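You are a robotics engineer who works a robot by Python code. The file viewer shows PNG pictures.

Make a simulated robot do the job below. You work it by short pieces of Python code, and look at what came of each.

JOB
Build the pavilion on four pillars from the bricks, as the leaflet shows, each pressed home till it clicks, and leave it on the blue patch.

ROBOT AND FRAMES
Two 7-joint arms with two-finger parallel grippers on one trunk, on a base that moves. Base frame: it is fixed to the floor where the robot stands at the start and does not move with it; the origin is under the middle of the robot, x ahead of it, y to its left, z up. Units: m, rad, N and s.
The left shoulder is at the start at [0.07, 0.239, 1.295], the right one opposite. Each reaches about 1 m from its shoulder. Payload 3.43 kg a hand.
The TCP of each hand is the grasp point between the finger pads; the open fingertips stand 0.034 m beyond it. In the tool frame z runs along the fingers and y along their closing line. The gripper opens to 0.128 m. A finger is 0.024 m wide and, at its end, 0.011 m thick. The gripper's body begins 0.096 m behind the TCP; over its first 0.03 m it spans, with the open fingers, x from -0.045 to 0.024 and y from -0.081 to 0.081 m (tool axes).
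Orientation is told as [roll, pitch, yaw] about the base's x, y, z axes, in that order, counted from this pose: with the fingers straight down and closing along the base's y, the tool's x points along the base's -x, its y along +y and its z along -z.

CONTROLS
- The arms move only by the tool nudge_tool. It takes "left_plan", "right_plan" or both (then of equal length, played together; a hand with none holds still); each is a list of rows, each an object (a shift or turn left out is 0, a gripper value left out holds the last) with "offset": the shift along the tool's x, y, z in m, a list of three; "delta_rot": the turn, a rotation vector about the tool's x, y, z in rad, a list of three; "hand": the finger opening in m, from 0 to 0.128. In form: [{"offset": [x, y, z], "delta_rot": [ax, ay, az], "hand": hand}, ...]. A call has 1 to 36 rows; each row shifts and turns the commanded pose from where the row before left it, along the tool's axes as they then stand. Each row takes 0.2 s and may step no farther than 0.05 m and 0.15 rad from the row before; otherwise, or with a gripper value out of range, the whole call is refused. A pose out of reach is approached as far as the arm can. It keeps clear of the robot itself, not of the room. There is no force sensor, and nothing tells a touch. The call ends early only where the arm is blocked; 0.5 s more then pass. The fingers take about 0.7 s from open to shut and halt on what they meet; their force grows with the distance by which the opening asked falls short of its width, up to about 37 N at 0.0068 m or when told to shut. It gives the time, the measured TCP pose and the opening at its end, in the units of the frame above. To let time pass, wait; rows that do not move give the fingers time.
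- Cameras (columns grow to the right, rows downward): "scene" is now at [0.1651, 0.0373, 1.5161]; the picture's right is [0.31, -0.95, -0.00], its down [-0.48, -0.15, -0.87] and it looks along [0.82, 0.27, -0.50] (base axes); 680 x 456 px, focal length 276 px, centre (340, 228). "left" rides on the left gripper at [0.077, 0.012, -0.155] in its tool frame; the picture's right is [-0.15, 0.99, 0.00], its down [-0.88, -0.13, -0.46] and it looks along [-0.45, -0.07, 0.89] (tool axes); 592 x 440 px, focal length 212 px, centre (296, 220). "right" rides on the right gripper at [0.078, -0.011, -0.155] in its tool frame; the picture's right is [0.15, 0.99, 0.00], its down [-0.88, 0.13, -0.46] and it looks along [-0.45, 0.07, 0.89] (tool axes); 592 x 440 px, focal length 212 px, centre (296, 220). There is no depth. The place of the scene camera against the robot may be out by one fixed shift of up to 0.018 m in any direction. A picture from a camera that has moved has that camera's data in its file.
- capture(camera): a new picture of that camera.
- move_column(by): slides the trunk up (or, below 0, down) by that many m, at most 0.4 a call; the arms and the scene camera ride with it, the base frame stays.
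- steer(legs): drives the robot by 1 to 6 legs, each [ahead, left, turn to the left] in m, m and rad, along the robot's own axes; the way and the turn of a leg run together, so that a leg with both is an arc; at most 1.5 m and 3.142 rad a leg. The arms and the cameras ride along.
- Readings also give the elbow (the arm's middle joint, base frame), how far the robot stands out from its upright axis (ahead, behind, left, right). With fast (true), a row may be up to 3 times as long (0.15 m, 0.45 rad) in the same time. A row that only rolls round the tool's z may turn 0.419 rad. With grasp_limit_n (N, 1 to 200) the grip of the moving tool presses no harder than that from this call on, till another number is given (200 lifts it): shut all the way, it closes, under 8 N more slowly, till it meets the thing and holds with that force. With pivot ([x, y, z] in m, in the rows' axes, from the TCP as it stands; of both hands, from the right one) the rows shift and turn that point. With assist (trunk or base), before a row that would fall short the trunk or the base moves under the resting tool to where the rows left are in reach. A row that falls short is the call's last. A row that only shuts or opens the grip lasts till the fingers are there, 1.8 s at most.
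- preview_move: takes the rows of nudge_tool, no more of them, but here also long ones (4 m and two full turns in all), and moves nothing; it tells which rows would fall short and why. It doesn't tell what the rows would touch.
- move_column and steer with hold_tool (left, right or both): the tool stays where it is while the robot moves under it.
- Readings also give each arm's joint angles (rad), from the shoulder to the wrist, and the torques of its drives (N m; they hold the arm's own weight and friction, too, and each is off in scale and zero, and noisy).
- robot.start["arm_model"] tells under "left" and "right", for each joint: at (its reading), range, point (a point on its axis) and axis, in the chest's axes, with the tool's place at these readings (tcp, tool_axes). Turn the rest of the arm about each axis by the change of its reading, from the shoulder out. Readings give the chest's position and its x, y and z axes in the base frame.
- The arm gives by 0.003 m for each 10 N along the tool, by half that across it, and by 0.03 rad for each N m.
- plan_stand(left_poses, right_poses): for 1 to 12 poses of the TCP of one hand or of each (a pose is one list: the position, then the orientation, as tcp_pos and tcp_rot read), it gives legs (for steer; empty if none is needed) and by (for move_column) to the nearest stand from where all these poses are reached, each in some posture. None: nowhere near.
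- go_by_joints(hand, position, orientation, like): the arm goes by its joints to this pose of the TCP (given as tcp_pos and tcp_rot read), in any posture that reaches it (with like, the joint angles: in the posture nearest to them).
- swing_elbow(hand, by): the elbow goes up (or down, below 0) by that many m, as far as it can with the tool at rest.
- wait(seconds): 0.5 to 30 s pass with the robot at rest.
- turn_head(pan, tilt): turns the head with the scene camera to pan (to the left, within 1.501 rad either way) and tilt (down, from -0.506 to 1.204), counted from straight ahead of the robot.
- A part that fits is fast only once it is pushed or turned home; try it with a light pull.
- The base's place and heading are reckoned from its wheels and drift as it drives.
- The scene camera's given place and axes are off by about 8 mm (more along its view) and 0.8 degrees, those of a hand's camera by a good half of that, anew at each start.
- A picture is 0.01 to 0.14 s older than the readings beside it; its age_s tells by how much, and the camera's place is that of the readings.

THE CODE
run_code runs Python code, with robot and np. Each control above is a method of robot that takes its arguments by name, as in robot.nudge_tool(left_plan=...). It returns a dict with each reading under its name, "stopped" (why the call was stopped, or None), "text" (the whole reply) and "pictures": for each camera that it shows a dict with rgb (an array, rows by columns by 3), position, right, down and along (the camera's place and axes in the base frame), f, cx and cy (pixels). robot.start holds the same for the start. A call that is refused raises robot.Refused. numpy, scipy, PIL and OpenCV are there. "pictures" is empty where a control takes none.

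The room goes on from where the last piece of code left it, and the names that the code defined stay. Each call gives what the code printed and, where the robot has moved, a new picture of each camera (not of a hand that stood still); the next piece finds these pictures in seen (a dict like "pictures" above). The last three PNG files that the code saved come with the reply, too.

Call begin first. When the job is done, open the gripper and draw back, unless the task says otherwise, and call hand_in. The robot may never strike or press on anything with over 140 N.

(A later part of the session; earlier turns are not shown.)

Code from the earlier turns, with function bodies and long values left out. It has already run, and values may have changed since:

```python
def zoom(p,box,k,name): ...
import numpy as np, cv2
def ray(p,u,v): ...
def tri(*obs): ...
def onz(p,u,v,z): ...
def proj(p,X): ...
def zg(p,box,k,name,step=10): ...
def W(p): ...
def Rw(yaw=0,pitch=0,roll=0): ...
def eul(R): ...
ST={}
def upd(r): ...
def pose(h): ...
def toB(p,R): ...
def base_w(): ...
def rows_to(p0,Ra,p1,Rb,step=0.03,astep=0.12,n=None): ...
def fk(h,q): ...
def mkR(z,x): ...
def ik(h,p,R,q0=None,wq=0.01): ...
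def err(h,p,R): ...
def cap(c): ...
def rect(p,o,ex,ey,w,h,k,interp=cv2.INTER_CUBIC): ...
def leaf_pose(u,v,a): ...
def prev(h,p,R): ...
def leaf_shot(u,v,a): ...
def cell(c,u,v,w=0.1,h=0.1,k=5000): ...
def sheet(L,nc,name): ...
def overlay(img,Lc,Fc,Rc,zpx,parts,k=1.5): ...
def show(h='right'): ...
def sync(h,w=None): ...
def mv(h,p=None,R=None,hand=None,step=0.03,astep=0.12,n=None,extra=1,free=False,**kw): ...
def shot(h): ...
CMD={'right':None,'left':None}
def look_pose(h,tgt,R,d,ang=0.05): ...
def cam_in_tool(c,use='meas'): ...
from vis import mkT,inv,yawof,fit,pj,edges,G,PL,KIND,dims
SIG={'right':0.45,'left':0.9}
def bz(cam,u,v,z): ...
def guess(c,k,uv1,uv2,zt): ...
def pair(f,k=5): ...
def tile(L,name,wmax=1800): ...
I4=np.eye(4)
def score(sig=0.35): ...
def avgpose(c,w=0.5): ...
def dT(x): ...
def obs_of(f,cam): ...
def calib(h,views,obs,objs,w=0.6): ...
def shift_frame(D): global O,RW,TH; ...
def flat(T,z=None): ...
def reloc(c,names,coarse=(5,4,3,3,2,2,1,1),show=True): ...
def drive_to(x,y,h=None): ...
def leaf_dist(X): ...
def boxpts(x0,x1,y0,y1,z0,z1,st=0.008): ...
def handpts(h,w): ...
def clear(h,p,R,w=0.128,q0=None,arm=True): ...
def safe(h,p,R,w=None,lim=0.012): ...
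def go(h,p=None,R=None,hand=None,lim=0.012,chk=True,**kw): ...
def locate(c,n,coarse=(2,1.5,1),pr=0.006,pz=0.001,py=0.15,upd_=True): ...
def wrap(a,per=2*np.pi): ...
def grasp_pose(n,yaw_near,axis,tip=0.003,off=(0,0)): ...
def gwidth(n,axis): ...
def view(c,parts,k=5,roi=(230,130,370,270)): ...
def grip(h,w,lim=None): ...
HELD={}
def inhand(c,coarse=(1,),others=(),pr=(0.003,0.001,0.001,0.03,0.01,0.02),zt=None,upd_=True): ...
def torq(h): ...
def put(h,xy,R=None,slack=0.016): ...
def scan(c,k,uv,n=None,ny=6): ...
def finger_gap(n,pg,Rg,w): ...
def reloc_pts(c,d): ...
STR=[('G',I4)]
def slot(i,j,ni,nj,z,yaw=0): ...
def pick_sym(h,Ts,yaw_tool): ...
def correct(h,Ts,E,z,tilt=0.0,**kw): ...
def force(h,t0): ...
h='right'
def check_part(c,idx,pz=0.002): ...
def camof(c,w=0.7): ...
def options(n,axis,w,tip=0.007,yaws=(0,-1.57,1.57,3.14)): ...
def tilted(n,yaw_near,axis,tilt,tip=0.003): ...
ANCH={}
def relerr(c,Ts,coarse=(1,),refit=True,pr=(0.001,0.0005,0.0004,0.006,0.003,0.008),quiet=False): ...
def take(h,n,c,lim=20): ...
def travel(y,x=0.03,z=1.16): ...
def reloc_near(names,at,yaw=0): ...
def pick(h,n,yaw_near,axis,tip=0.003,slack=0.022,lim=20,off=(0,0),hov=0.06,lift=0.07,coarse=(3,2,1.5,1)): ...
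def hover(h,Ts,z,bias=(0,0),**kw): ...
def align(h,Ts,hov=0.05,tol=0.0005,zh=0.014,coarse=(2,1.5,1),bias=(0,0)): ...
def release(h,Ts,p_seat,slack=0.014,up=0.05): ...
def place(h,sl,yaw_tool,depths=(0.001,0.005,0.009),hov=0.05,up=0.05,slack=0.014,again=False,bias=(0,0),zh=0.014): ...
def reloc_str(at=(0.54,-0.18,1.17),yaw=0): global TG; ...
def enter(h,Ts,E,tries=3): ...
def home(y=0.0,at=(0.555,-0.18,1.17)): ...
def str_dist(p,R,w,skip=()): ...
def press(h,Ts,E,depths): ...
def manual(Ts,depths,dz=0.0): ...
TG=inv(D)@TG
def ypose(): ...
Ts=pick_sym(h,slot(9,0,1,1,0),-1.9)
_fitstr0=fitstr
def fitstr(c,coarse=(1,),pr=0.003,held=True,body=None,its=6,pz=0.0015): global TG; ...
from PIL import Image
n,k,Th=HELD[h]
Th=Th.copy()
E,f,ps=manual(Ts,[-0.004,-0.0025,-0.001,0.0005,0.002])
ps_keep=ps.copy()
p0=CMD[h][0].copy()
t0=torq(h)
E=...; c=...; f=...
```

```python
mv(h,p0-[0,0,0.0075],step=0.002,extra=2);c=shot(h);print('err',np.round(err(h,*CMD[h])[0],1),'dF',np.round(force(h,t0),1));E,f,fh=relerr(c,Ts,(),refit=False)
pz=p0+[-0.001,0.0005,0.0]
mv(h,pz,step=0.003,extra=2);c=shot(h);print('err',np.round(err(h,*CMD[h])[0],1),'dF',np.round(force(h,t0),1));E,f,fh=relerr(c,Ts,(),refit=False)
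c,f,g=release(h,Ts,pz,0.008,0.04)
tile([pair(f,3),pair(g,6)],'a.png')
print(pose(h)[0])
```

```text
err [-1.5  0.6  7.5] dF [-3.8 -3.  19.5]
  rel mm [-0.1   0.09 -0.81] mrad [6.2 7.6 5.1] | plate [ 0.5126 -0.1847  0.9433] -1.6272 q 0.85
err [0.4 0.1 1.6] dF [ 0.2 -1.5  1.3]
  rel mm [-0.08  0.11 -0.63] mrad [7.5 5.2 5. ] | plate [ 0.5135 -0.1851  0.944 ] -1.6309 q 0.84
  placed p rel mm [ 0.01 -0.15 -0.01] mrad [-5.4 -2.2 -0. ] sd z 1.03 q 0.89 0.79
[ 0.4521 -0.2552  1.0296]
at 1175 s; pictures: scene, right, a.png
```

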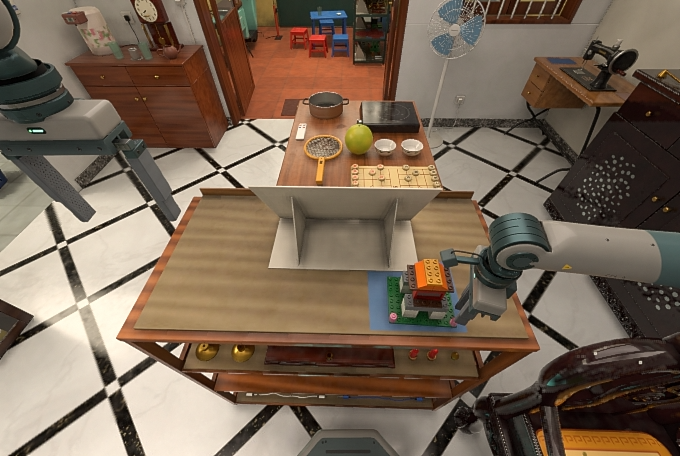

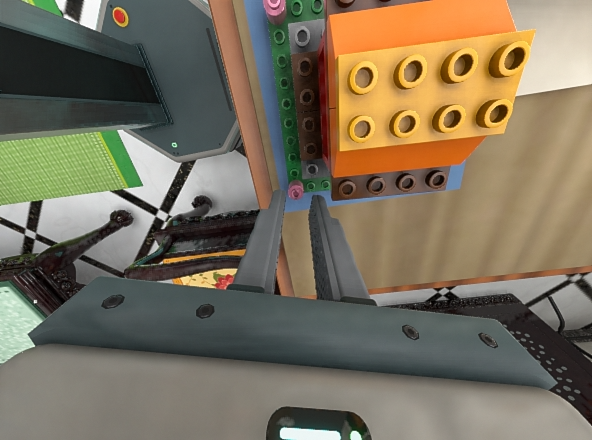

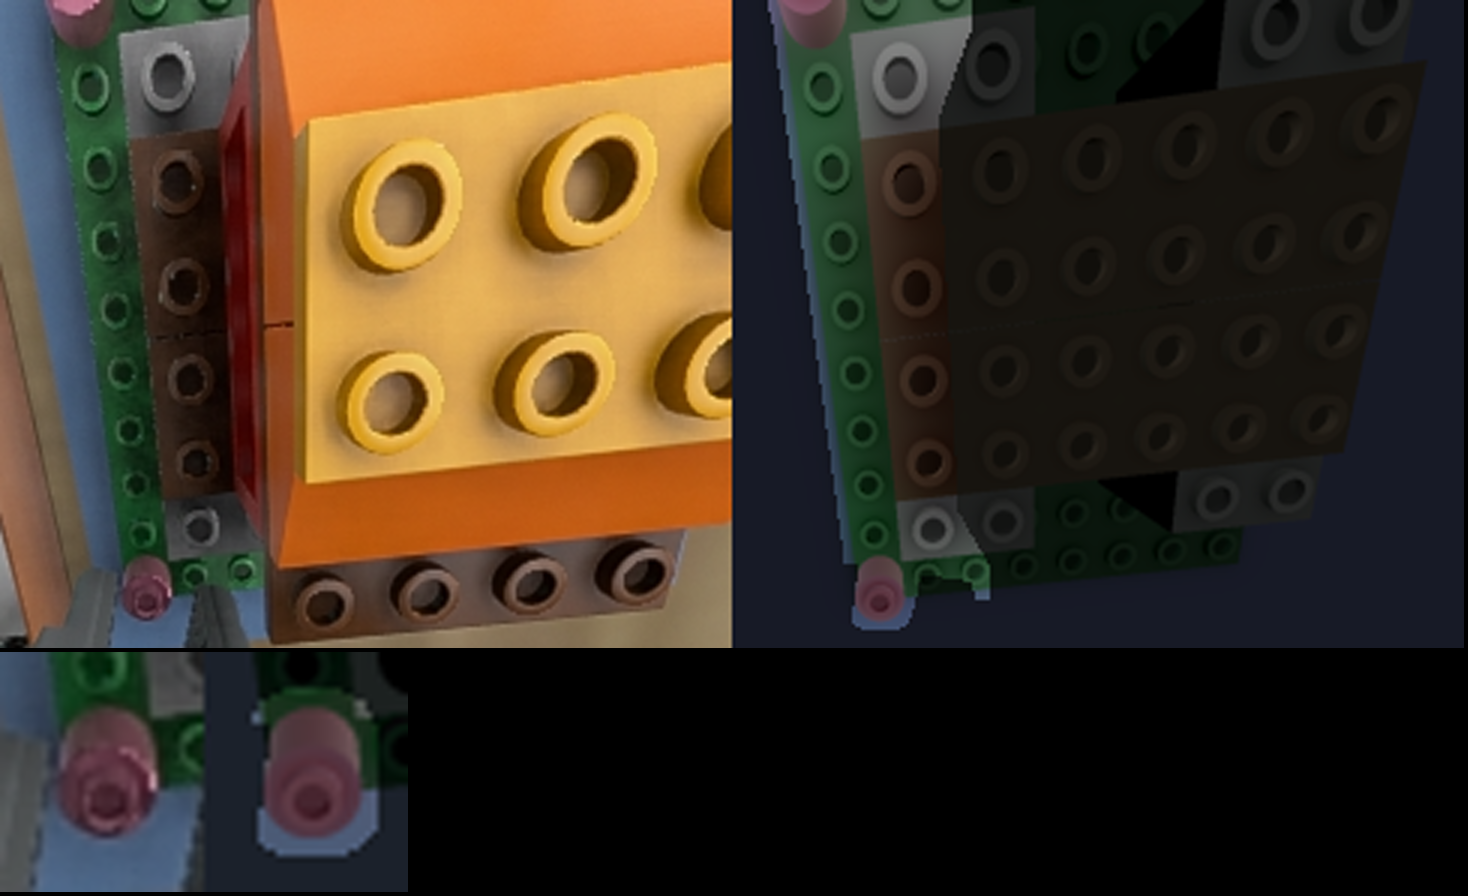

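```python
p,R=CMD[h]
mv(h,[p[0],p[1]-0.01,1.10],step=0.015,extra=0)
mv(h,[p[0],p[1]-0.01,1.22],step=0.03,extra=2)
print(pose(h)[0]);print([ (k,np.round(T[:3,3],4)) for k,T in STR])
```

```text
[ 0.4516 -0.2644  1.2194]
[('G', array([0., 0., 0.])), ('w', array([-0.032 ,  0.032 ,  0.0064])), ('w', array([0.032 , 0.032 , 0.0064])), ('w', array([ 0.032 , -0.032 ,  0.0064])), ('w', array([-0.032 , -0.032 ,  0.0064])), ('w', array([0.032 , 0.032 , 0.0256])), ('w', array([-0.032 ,  0.032 ,  0.0256])), ('w', array([ 0.032 , -0.032 ,  0.0256])), ('w', array([-0.032 , -0.032 ,  0.0256])), ('g', array([0.    , 0.032 , 0.0448])), ('g', array([ 0.    , -0.032 ,  0.0448])), ('b', array([-0.016,  0.   ,  0.064])), ('b', array([0.016, 0.   , 0.064])), ('y', array([0.    , 0.    , 0.0704])), ('r', array([0.    , 0.024 , 0.0696])), ('r', array([ 0.    , -0.024 ,  0.0696])), ('B', array([0.    , 0.    , 0.1082])), ('o', array([-0.016 ,  0.    ,  0.1146])), ('o', array([0.016 , 0.    , 0.1147])), ('Y', array([0.   , 0.   , 0.134])), ('p', array([-0.072 , -0.056 ,  0.0064])), ('p', array([ 0.072 , -0.056 ,  0.0064]))]
at 1177 s; pictures: scene, right
```

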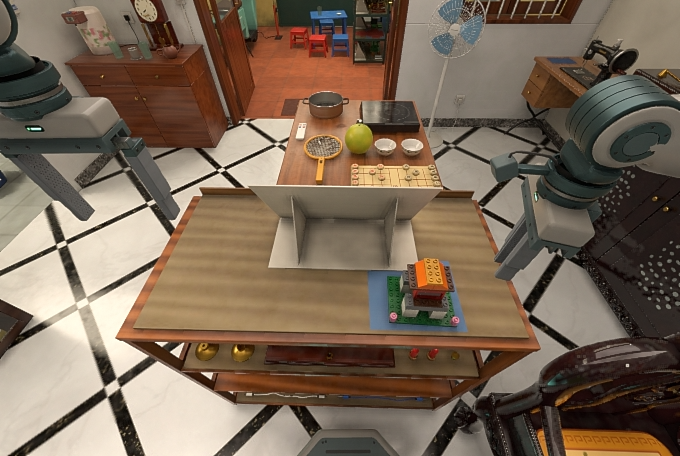

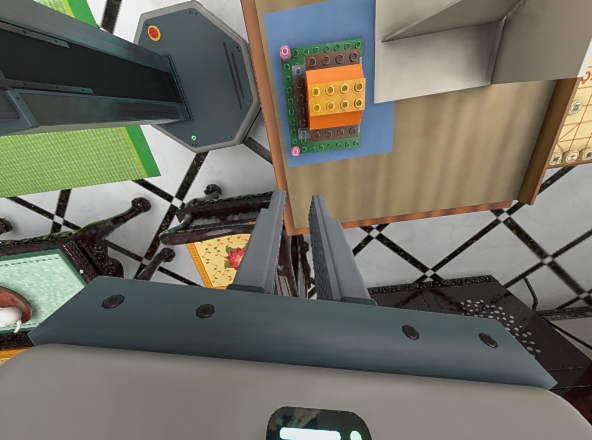

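```python
def vpose(yaw,th,D,zc):
    R=Rw(yaw,-th);C=np.array([TG[0,3]-D*np.cos(yaw),TG[1,3]-D*np.sin(yaw),zc]);return C-R@np.array([0.078,-0.011,-0.155]),R
print(np.round(ST[h+'_joint angles'],2))
for yaw in [0,0.4,0.8,1.2,1.55]:
    for th in [0.8,1.0]:
        p,R=vpose(yaw,th,0.29,1.11 if th>0.9 else 1.14)
        cl=clear(h,p,R,0.128)
        print(yaw,th,np.round(p,3),cl[:3],np.round(cl[3],2),str_dist(p,R,0.128),'min z %.3f'%((handpts(h,0.128)@R.T+p)[:,2].min()))
print([ (j['range']) for j in robot.start['arm_model'][h]['joints']] if 'joints' in robot.start['arm_model'][h] else robot.start['arm_model'][h])
```

```text
[ 1.48  0.99 -1.31  2.4  -1.47  1.73  0.16]
0 0.8 [ 0.387 -0.174  1.088] (np.float64(0.195), np.float64(0.107), np.float64(0.325)) [ 1.43  0.08 -2.52  2.46 -2.74  1.96 -0.44] (0.0579, 'B') min z 1.056
0 1.0 [ 0.394 -0.174  1.092] (np.float64(0.188), np.float64(0.127), np.float64(0.334)) [ 1.48  0.12 -2.52  2.46 -2.81  1.96 -0.48] (0.0523, 'B') min z 1.063
0.4 0.8 [ 0.393 -0.223  1.088] (np.float64(0.176), np.float64(0.308), np.float64(0.309)) [-0.21  1.04 -0.46  2.46 -2.81  0.83 -2.5 ] (0.0496, 'B') min z 1.056
0.4 1.0 [ 0.399 -0.22   1.092] (np.float64(0.168), np.float64(0.347), np.float64(0.252)) [-0.54  0.7  -0.13  2.46 -2.81  0.63 -2.9 ] (0.046, 'B') min z 1.063
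0.8 0.8 [ 0.417 -0.266  1.088] (np.float64(0.147), np.float64(0.323), np.float64(0.087)) [ 1.73  1.44 -2.48  2.46 -2.81  0.38 -2.3 ] (0.0575, 'B') min z 1.056
0.8 1.0 [ 0.422 -0.261  1.092] (np.float64(0.139), np.float64(0.346), np.float64(0.041)) [-0.33  1.41 -0.4   2.46 -2.81  0.3  -2.5 ] (0.0537, 'B') min z 1.063
1.2 0.8 [ 0.456 -0.297  1.088] (np.float64(0.112), np.float64(0.282), np.float64(0.149)) [ 1.82  1.32 -2.52  2.36 -2.29  0.26 -2.95] (0.0564, 'B') min z 1.056
1.2 1.0 [ 0.459 -0.29   1.092] (np.float64(0.104), np.float64(0.302), np.float64(0.115)) [ 1.71  1.35 -2.52  2.2  -2.81 -0.16 -2.53] (0.0511, 'B') min z 1.063
1.55 0.8 [ 0.498 -0.309  1.088] (np.float64(0.077), np.float64(0.254), np.float64(0.0)) [ 1.18  1.32 -1.57  1.96 -1.    0.86  1.85] (0.0496, 'B') min z 1.056
1.55 1.0 [ 0.498 -0.302  1.092] (np.float64(0.07), np.float64(0.271), np.float64(0.0)) [ 1.12  1.32 -1.59  1.88 -0.69  0.84  1.54] (0.0458, 'B') min z 1.063
{'at': [1.67377, 0.45623, -1.17216, 1.91794, -1.32034, 1.95041, -1.61286], 'range': [[-1.15192, 2.96706], [-0.40143, 2.56563], [-2.56563, 2.56563], [0.03491, 2.51327], [-2.86234, 2.86234], [-2.00713, 2.00713], [-3.00197, 3.00197]], 'point': [[0.0653, -0.1646, 0.0004], [0.0653, -0.2407, 0.0004], [0.18, -0.2973, 0.0126], [0.4595, -0.4025, 0.0551], [0.4949, -0.3069, 0.1029], [0.5034, -0.0946, 0.188], [0.5038, -0.0946, 0.133]], 'axis': [[0.0, -1.0, -0.001], [0.1064, 0.001, -0.9943], [0.8926, -0.4407, 0.095], [-0.268, -0.3493, 0.8979], [0.0372, 0.9275, 0.3719], [-0.9991, 0.0424, -0.0057], [0.0058, 0.0012, -1.0]], 'slides': [False, False, False, False, False, False, False], 'tcp': [0.5048, -0.0944, -0.048], 'tool_axes': [[-1.0, 0.0003, -0.0058], [0.0003, 1.0, 0.0012], [0.0058, 0.0012, -1.0]]}
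at 1177 s; pictures: none, as the robot has not moved
```

```python
go(h,[0.47,-0.33,1.24],hand=0.128,extra=0)
for yw in [-1.0,0.0,0.8,1.55]:
    go(h,R=Rw(yw),extra=0)
print(np.round(ST[h+'_joint angles'],2))
p,R=vpose(1.55,1.0,0.30,1.11)
go(h,[p[0],p[1]-0.03,1.22],R,extra=1)
print(np.round(ST[h+'_joint angles'],2),ST.get(h+'_elbow'))
c=shot(h);Image.fromarray(c['rgb']).resize((1184,880),Image.BICUBIC).save('a.png')
```

```text
Traceback (most recent call last):
  File "code112", line 3, in <module>
    go(h,R=Rw(yw),extra=0)
    ~~^^^^^^^^^^^^^^^^^^^^
  File "code32", line 37, in go
    if not t.startswith('every row'): raise RuntimeError(t)
                                      ^^^^^^^^^^^^^^^^^^^^^
RuntimeError: right hand would fall short: row 3, 4, 5, 6, 7 (row 3: joint 6, 7 at its end (1 is at the shoulder); short by 0.0 m and 0.052 rad; another posture of the arm reaches the last pose; with assist the robot looks for a place from which the rows are in reach)
at 1185 s; pictures: scene, right
```

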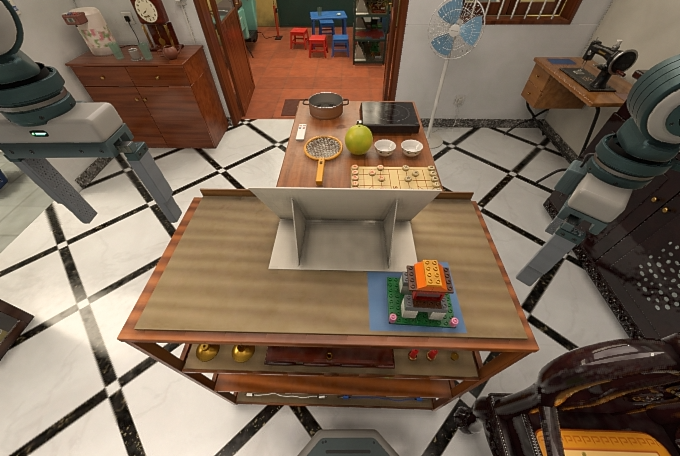

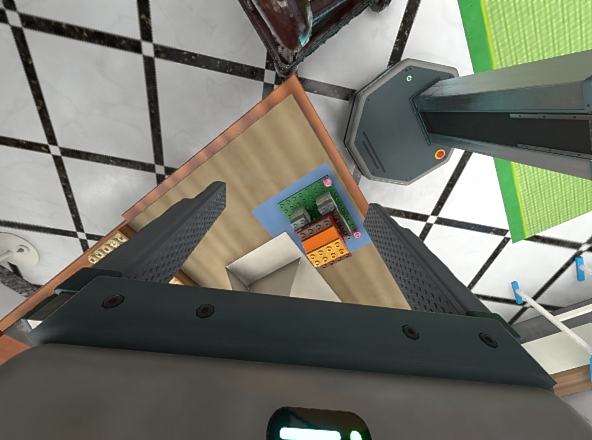

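```python
print(np.round(ST[h+'_joint angles'],2))
for yw in [0.0,-1.0,-2.0,-3.0,-4.0,1.55-2*np.pi]:
    go(h,R=Rw(yw),extra=0,astep=0.25)
print(np.round(ST[h+'_joint angles'],2))
p,R=vpose(1.55,1.0,0.30,1.11)
go(h,[p[0],p[1]-0.03,1.22],R,extra=1)
print(np.round(ST[h+'_joint angles'],2),ST.get(h+'_elbow'))
c=shot(h)
```

```text
[ 1.41  1.13 -1.19  2.31 -1.46  1.79 -2.77]
[ 1.54  1.15 -1.35  2.31 -1.45  1.72  2.76]
[ 1.13  1.44 -1.29  1.93 -0.69  1.08  1.75] [0.4098, -0.612, 1.3933]
at 1196 s; pictures: scene, right
```

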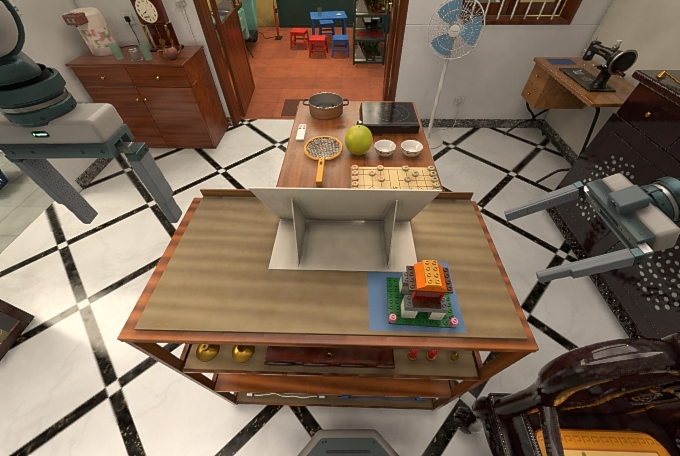

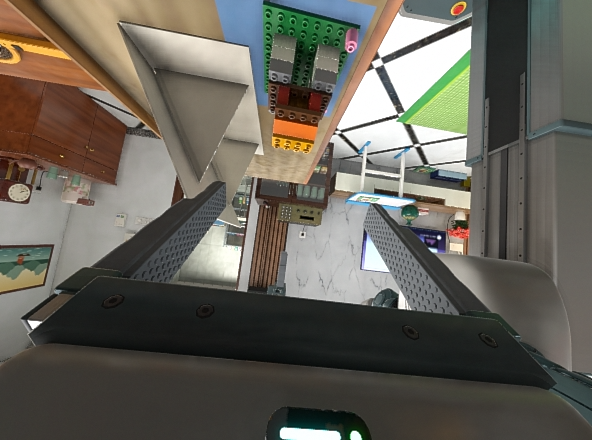

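```python
s=seen['scene'];im=s['rgb'].copy()
def pj(s,X):
    d=np.asarray(X)-np.array(s['position']);z=d@np.array(s['along']);return s['cx']+s['f']*(d@np.array(s['right']))/z,s['cy']+s['f']*(d@np.array(s['down']))/z
for x in [0.40,0.5,0.6]:
    for y in [-0.35,-0.45,-0.55,-0.65]:
        u,v=pj(s,[x,y,1.07]);cv2.circle(im,(int(u),int(v)),3,(255,255,0),-1)
Image.fromarray(im).resize((1360,912)).save('a.png')
```

```text
at 1196 s; pictures: a.png
```

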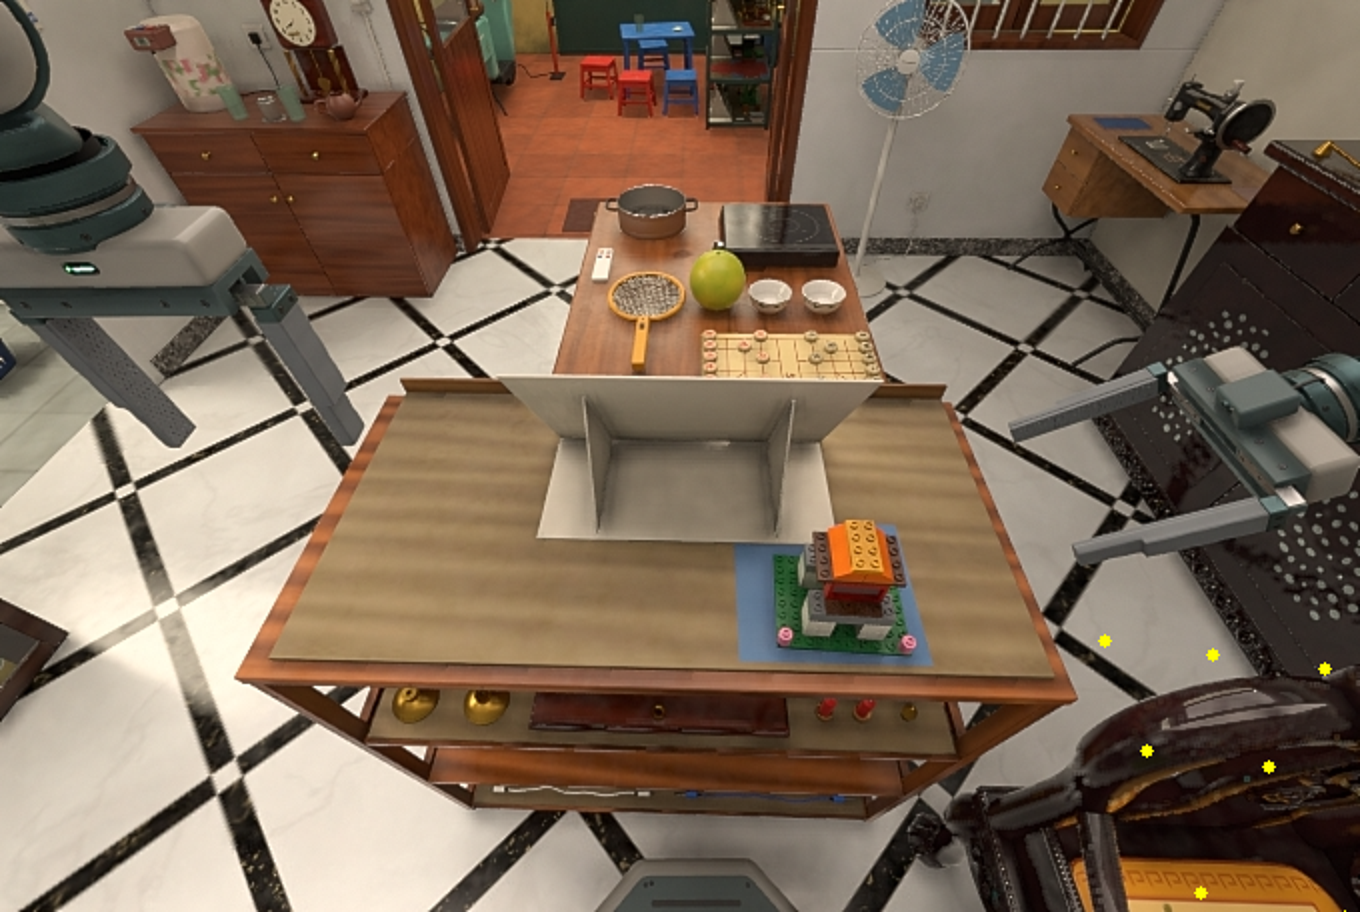

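```python
s=cap('scene');print(s['position'],seen['scene']['position'])
cam=camof(s) if False else None
im=s['rgb'].copy()
print(s.keys())
```

```text
[ 0.1826 -0.0068  1.608 ] [0.3207 0.0412 1.608 ]
dict_keys(['position', 'right', 'down', 'along', 'f', 'cx', 'cy', 'age_s', 'rgb', 'W'])
at 1196 s; pictures: none, as the robot has not moved
```

```python
for x in [0.44,0.5,0.58]:
    for y in [-0.35,-0.45,-0.55,-0.65]:
        u,v=pj(s,[x,y,1.07]);cv2.circle(im,(int(u),int(v)),3,(255,255,0),-1)
Image.fromarray(im).resize((1360,912)).save('a.png')
```

```text
at 1196 s; pictures: a.png
```

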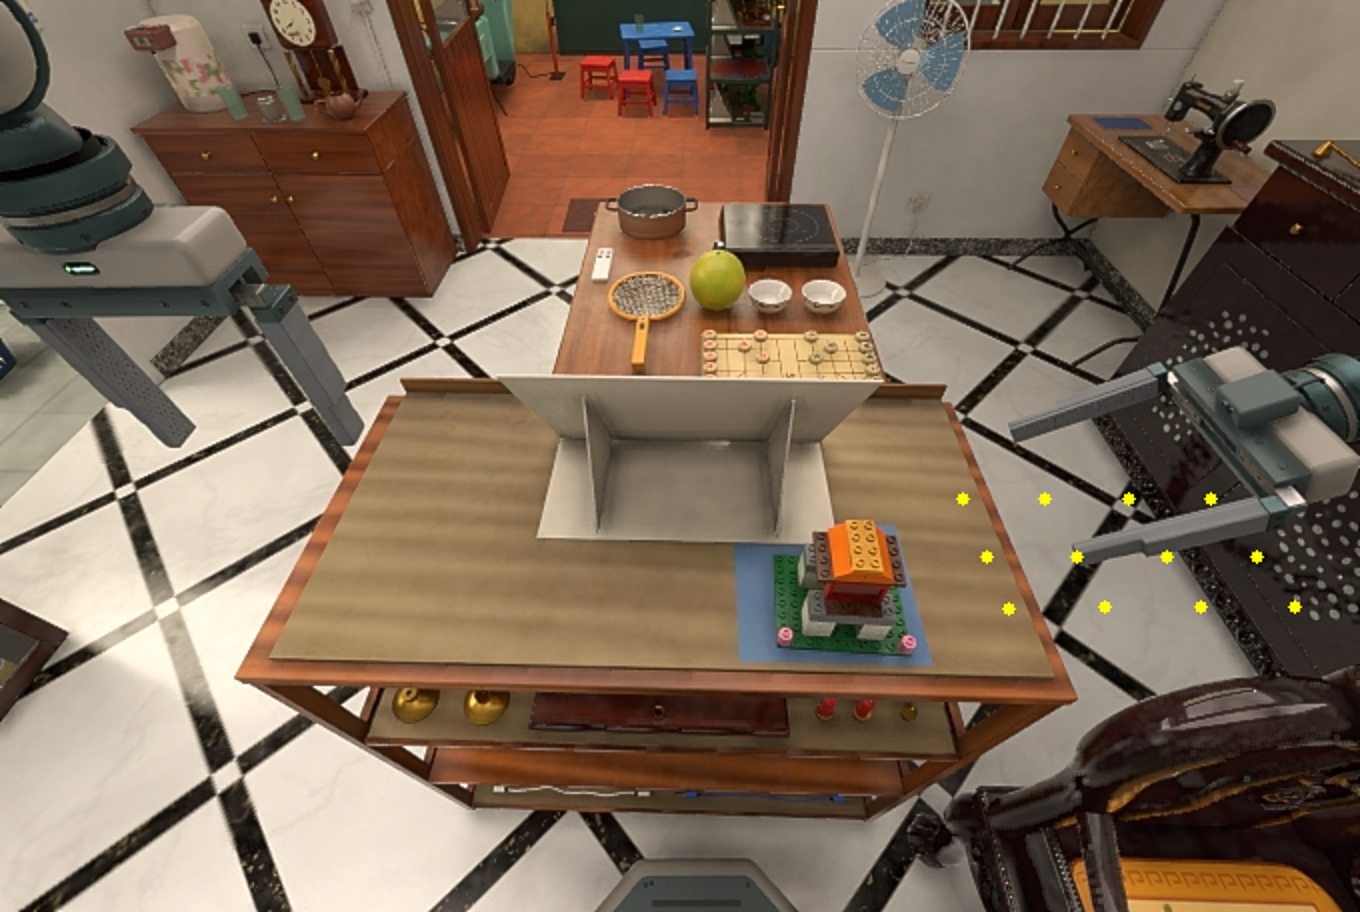

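```python
p,R=vpose(1.55,1.0,0.30,1.10);print(p,str_dist(p,R,0.128),clear(h,p,R)[:3])
go(h,[p[0],p[1]-0.02,p[2]],R,extra=0);go(h,p,R,extra=3)
c=shot(h);cS1=c
f=_fitstr0(c,(2,1.5,1));print(f['q'],f['T'][:3,3])
a=pair(f,6)[::-1,::-1]
Image.fromarray(np.ascontiguousarray(a)).save('a.png')
```

```text
[ 0.4982 -0.3118  1.0819] (0.0503, 'B') (np.float64(0.078), np.float64(0.279), np.float64(0.0))
0.8513774926649805 [ 0.5121 -0.1846  0.9452]
at 1199 s; pictures: scene, right, a.png
```

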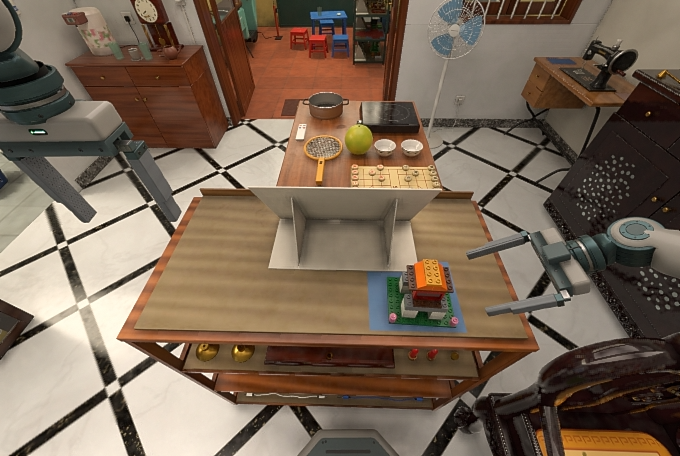

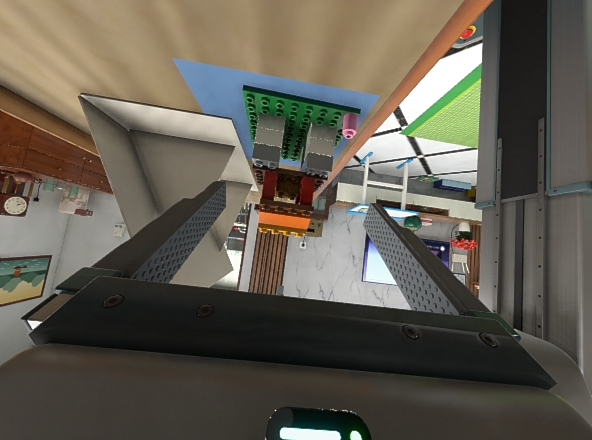

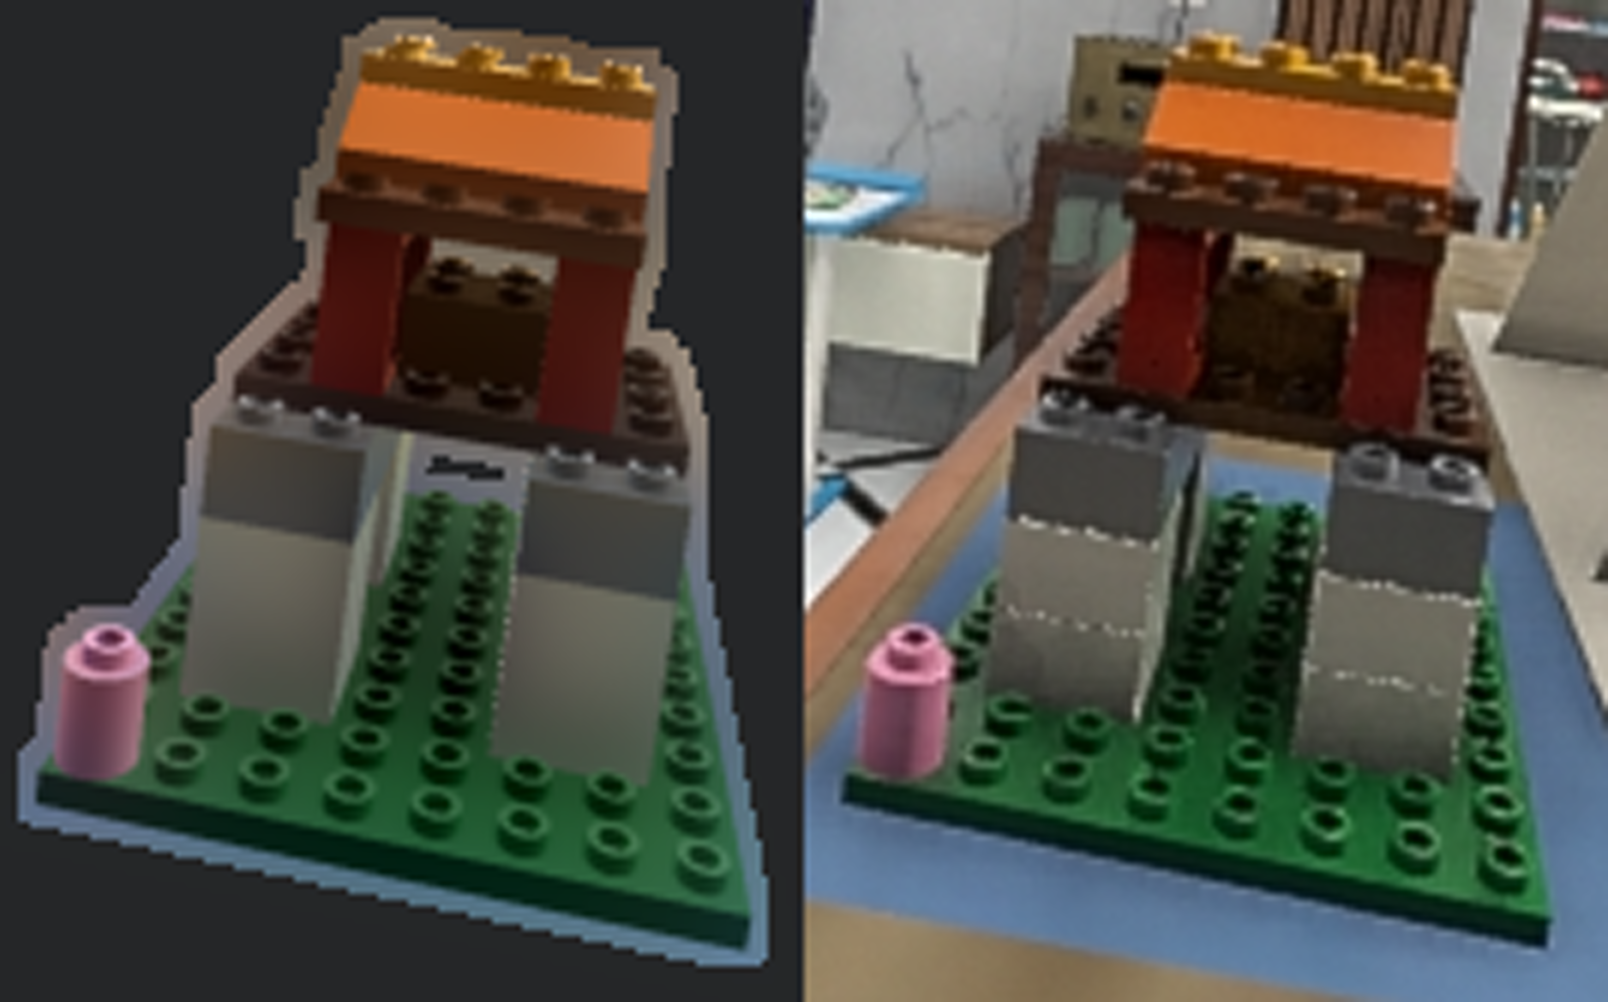

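```python
def checkall(c):
    f=_fitstr0(c,(1.5,1));cam=camof(c)
    for idx,(k,Tk) in enumerate(STR):
        if k=='G': continue
        rest=[x for i,x in enumerate(STR) if i!=idx]
        try:
            g=fit(c['rgb'],cam,[(k,I4)],f['T']@Tk,others=[(kk,f['T']@T) for kk,T in rest],prior=[.0003,.0003,.002,.01,.01,.005],sig=SIG[c['h']],its=4)
            E=inv(f['T']@Tk)@g['T'];print(idx,k,'dz %.2f sd %.2f q %.2f'%(E[2,3]*1000,g['sd'][2]*1000,g['q']))
        except Exception as e: print(idx,k,'not seen')
    return f
checkall(cS1)
p2=p+[-0.085,0,0.01];R2=Rw(1.45,-1.0);print(str_dist(p2,R2,0.128),clear(h,p2,R2)[:3])
go(h,p+[0,-0.02,0.02],extra=0);go(h,p2+[0,-0.02,0.01],R2,extra=0);go(h,p2,R2,extra=3)
c=shot(h);cS2=c;f=checkall(c)
Image.fromarray(np.ascontiguousarray(pair(f,5)[::-1,::-1])).save('a.png')
```

```text
1 w not seen
2 w dz -0.63 sd 0.40 q 0.79
3 w dz -0.88 sd 0.45 q 0.84
4 w dz -0.89 sd 0.90 q 0.95
5 w dz -0.00 sd 0.28 q 0.93
6 w not seen
7 w dz 0.20 sd 0.32 q 0.90
8 w not seen
9 g dz 0.25 sd 0.43 q 0.84
10 g dz 0.03 sd 0.46 q 0.86
11 b dz 0.05 sd 0.37 q 0.82
12 b dz -0.00 sd 0.19 q 0.81
13 y dz -0.03 sd 0.13 q 0.85
14 r dz -0.17 sd 0.47 q 0.92
15 r dz -0.06 sd 0.44 q 0.88
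16 B dz 0.25 sd 0.46 q 0.79
17 o not seen
18 o dz 0.46 sd 0.10 q 0.91
19 Y dz -0.06 sd 0.12 q 0.82
20 p not seen
21 p dz -0.11 sd 0.22 q 0.91
(0.0584, 'B') (np.float64(0.145), np.float64(0.335), np.float64(0.0))
1 w dz -0.71 sd 0.95 q 0.90
2 w dz 0.44 sd 0.44 q 0.79
3 w dz -0.59 sd 0.41 q 0.89
4 w dz -0.02 sd 0.82 q 0.95
5 w dz 0.29 sd 0.31 q 0.76
6 w dz 0.02 sd 1.23 q 0.95
7 w dz 0.08 sd 0.31 q 0.92
8 w dz -0.37 sd 0.83 q 0.95
9 g dz 0.18 sd 0.44 q 0.77
10 g dz 0.26 sd 0.31 q 0.90
11 b dz -0.08 sd 0.53 q 0.86
12 b dz -0.13 sd 0.19 q 0.80
13 y dz -0.06 sd 0.23 q 0.83
14 r dz 0.32 sd 0.54 q 0.87
15 r dz 0.10 sd 0.28 q 0.89
16 B dz 0.48 sd 0.37 q 0.85
17 o dz 0.66 sd 1.14 q 0.83
18 o dz 0.54 sd 0.13 q 0.97
19 Y dz -0.07 sd 0.19 q 0.86
20 p dz -0.47 sd 0.30 q 0.90
21 p dz -0.20 sd 0.24 q 0.89
at 1202 s; pictures: scene, right, a.png
```

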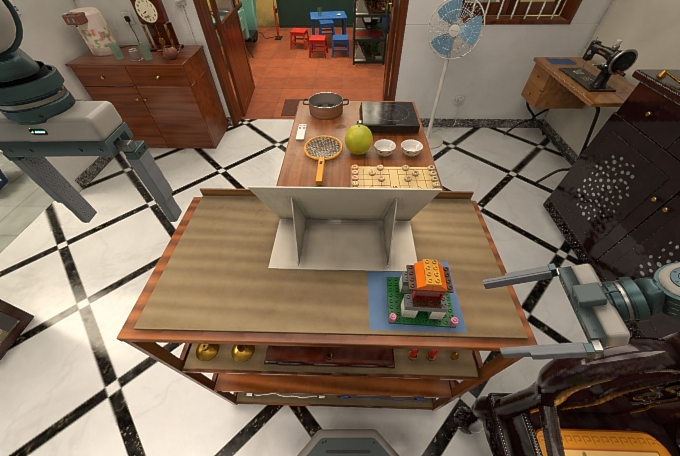

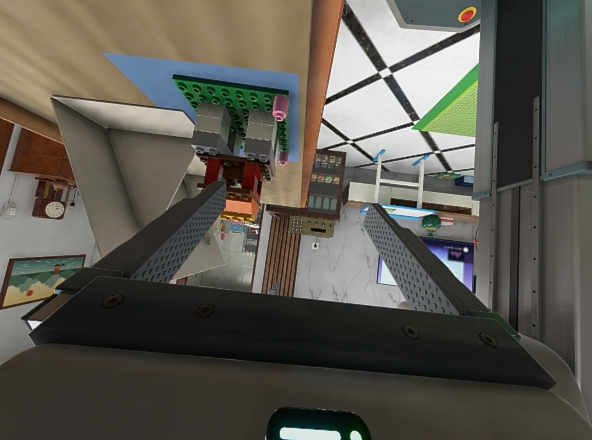

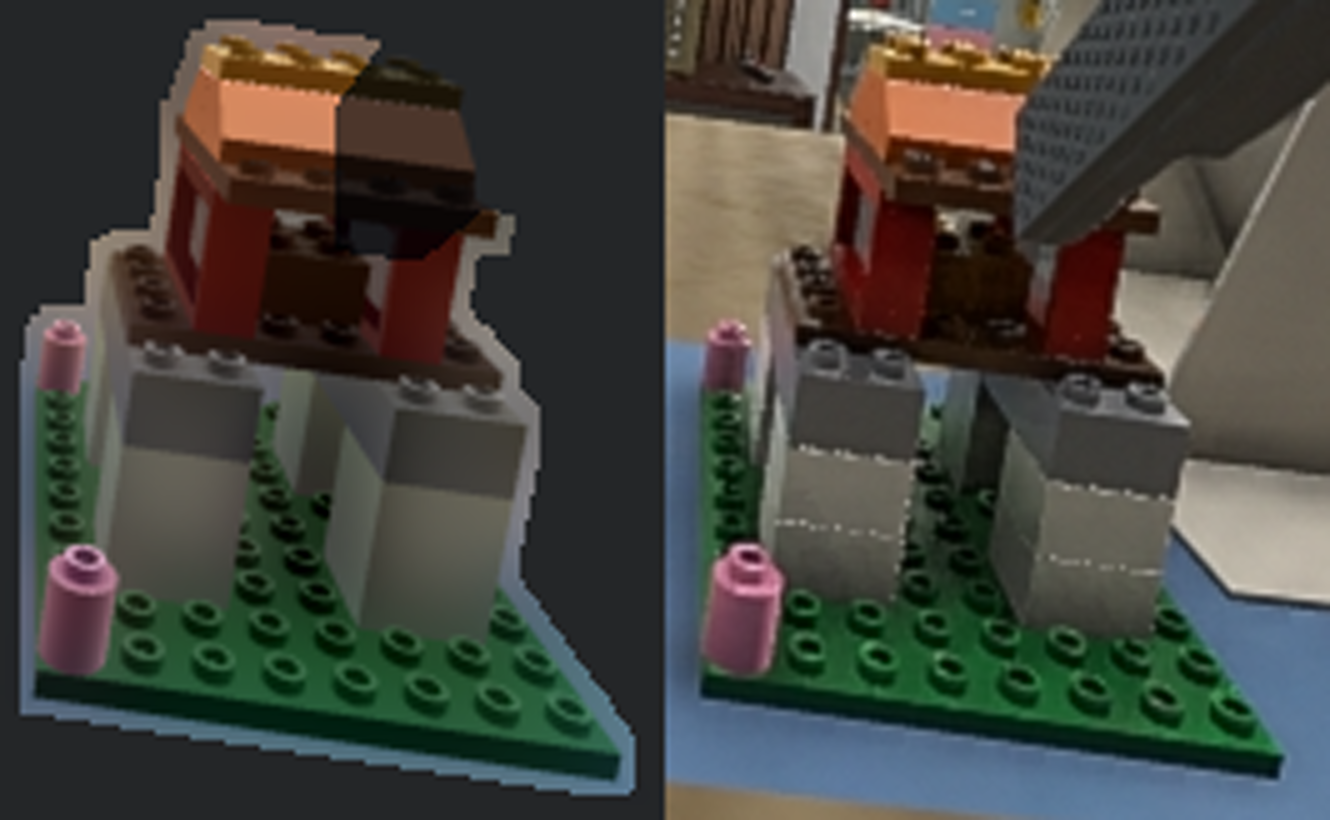

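```python
p,R=CMD[h]
go(h,p+[0.04,-0.04,0.06],extra=0)
go(h,[0.46,-0.38,1.28],Rw(1.45,-0.4),extra=3)
robot.wait(seconds=2)
s=cap('scene');Image.fromarray(s['rgb'][235:350,350:490]).resize((980,805),Image.BICUBIC).save('a.png')
print(pose(h)[0],ST['right_grip_width'],ST['left_grip_width'])
```

```text
[ 0.4602 -0.379   1.2819] 0.1278 0.1281
at 1207 s; pictures: scene, right, a.png
```

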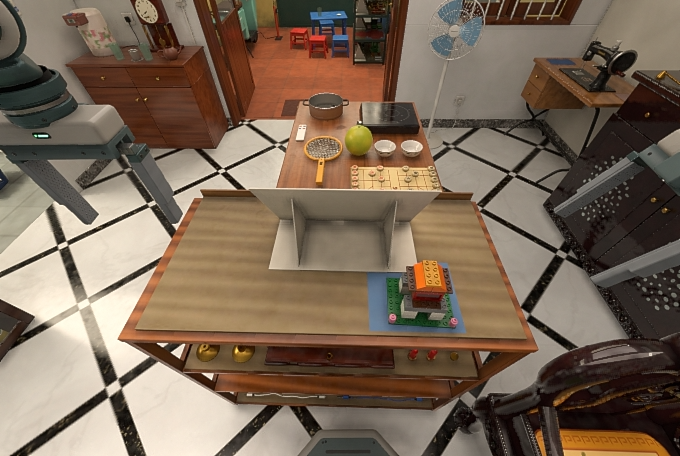

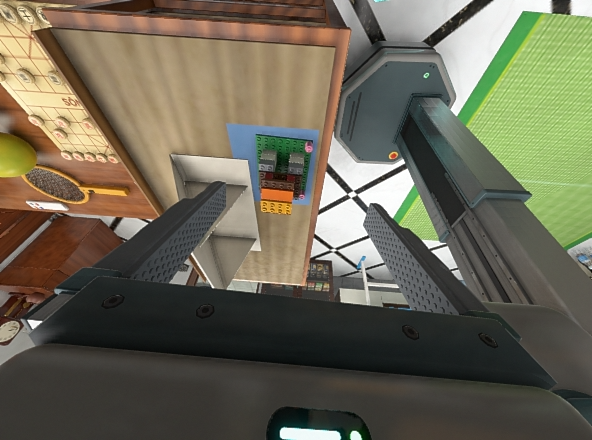

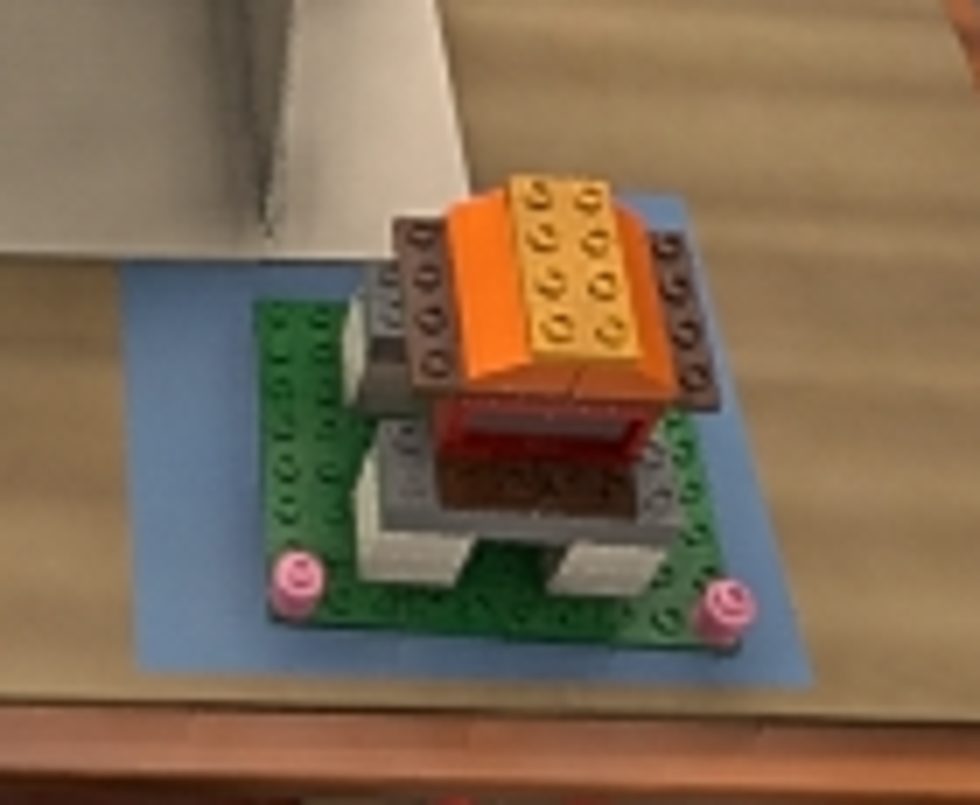

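Request:
hand_in()

```text
Handed in.
```

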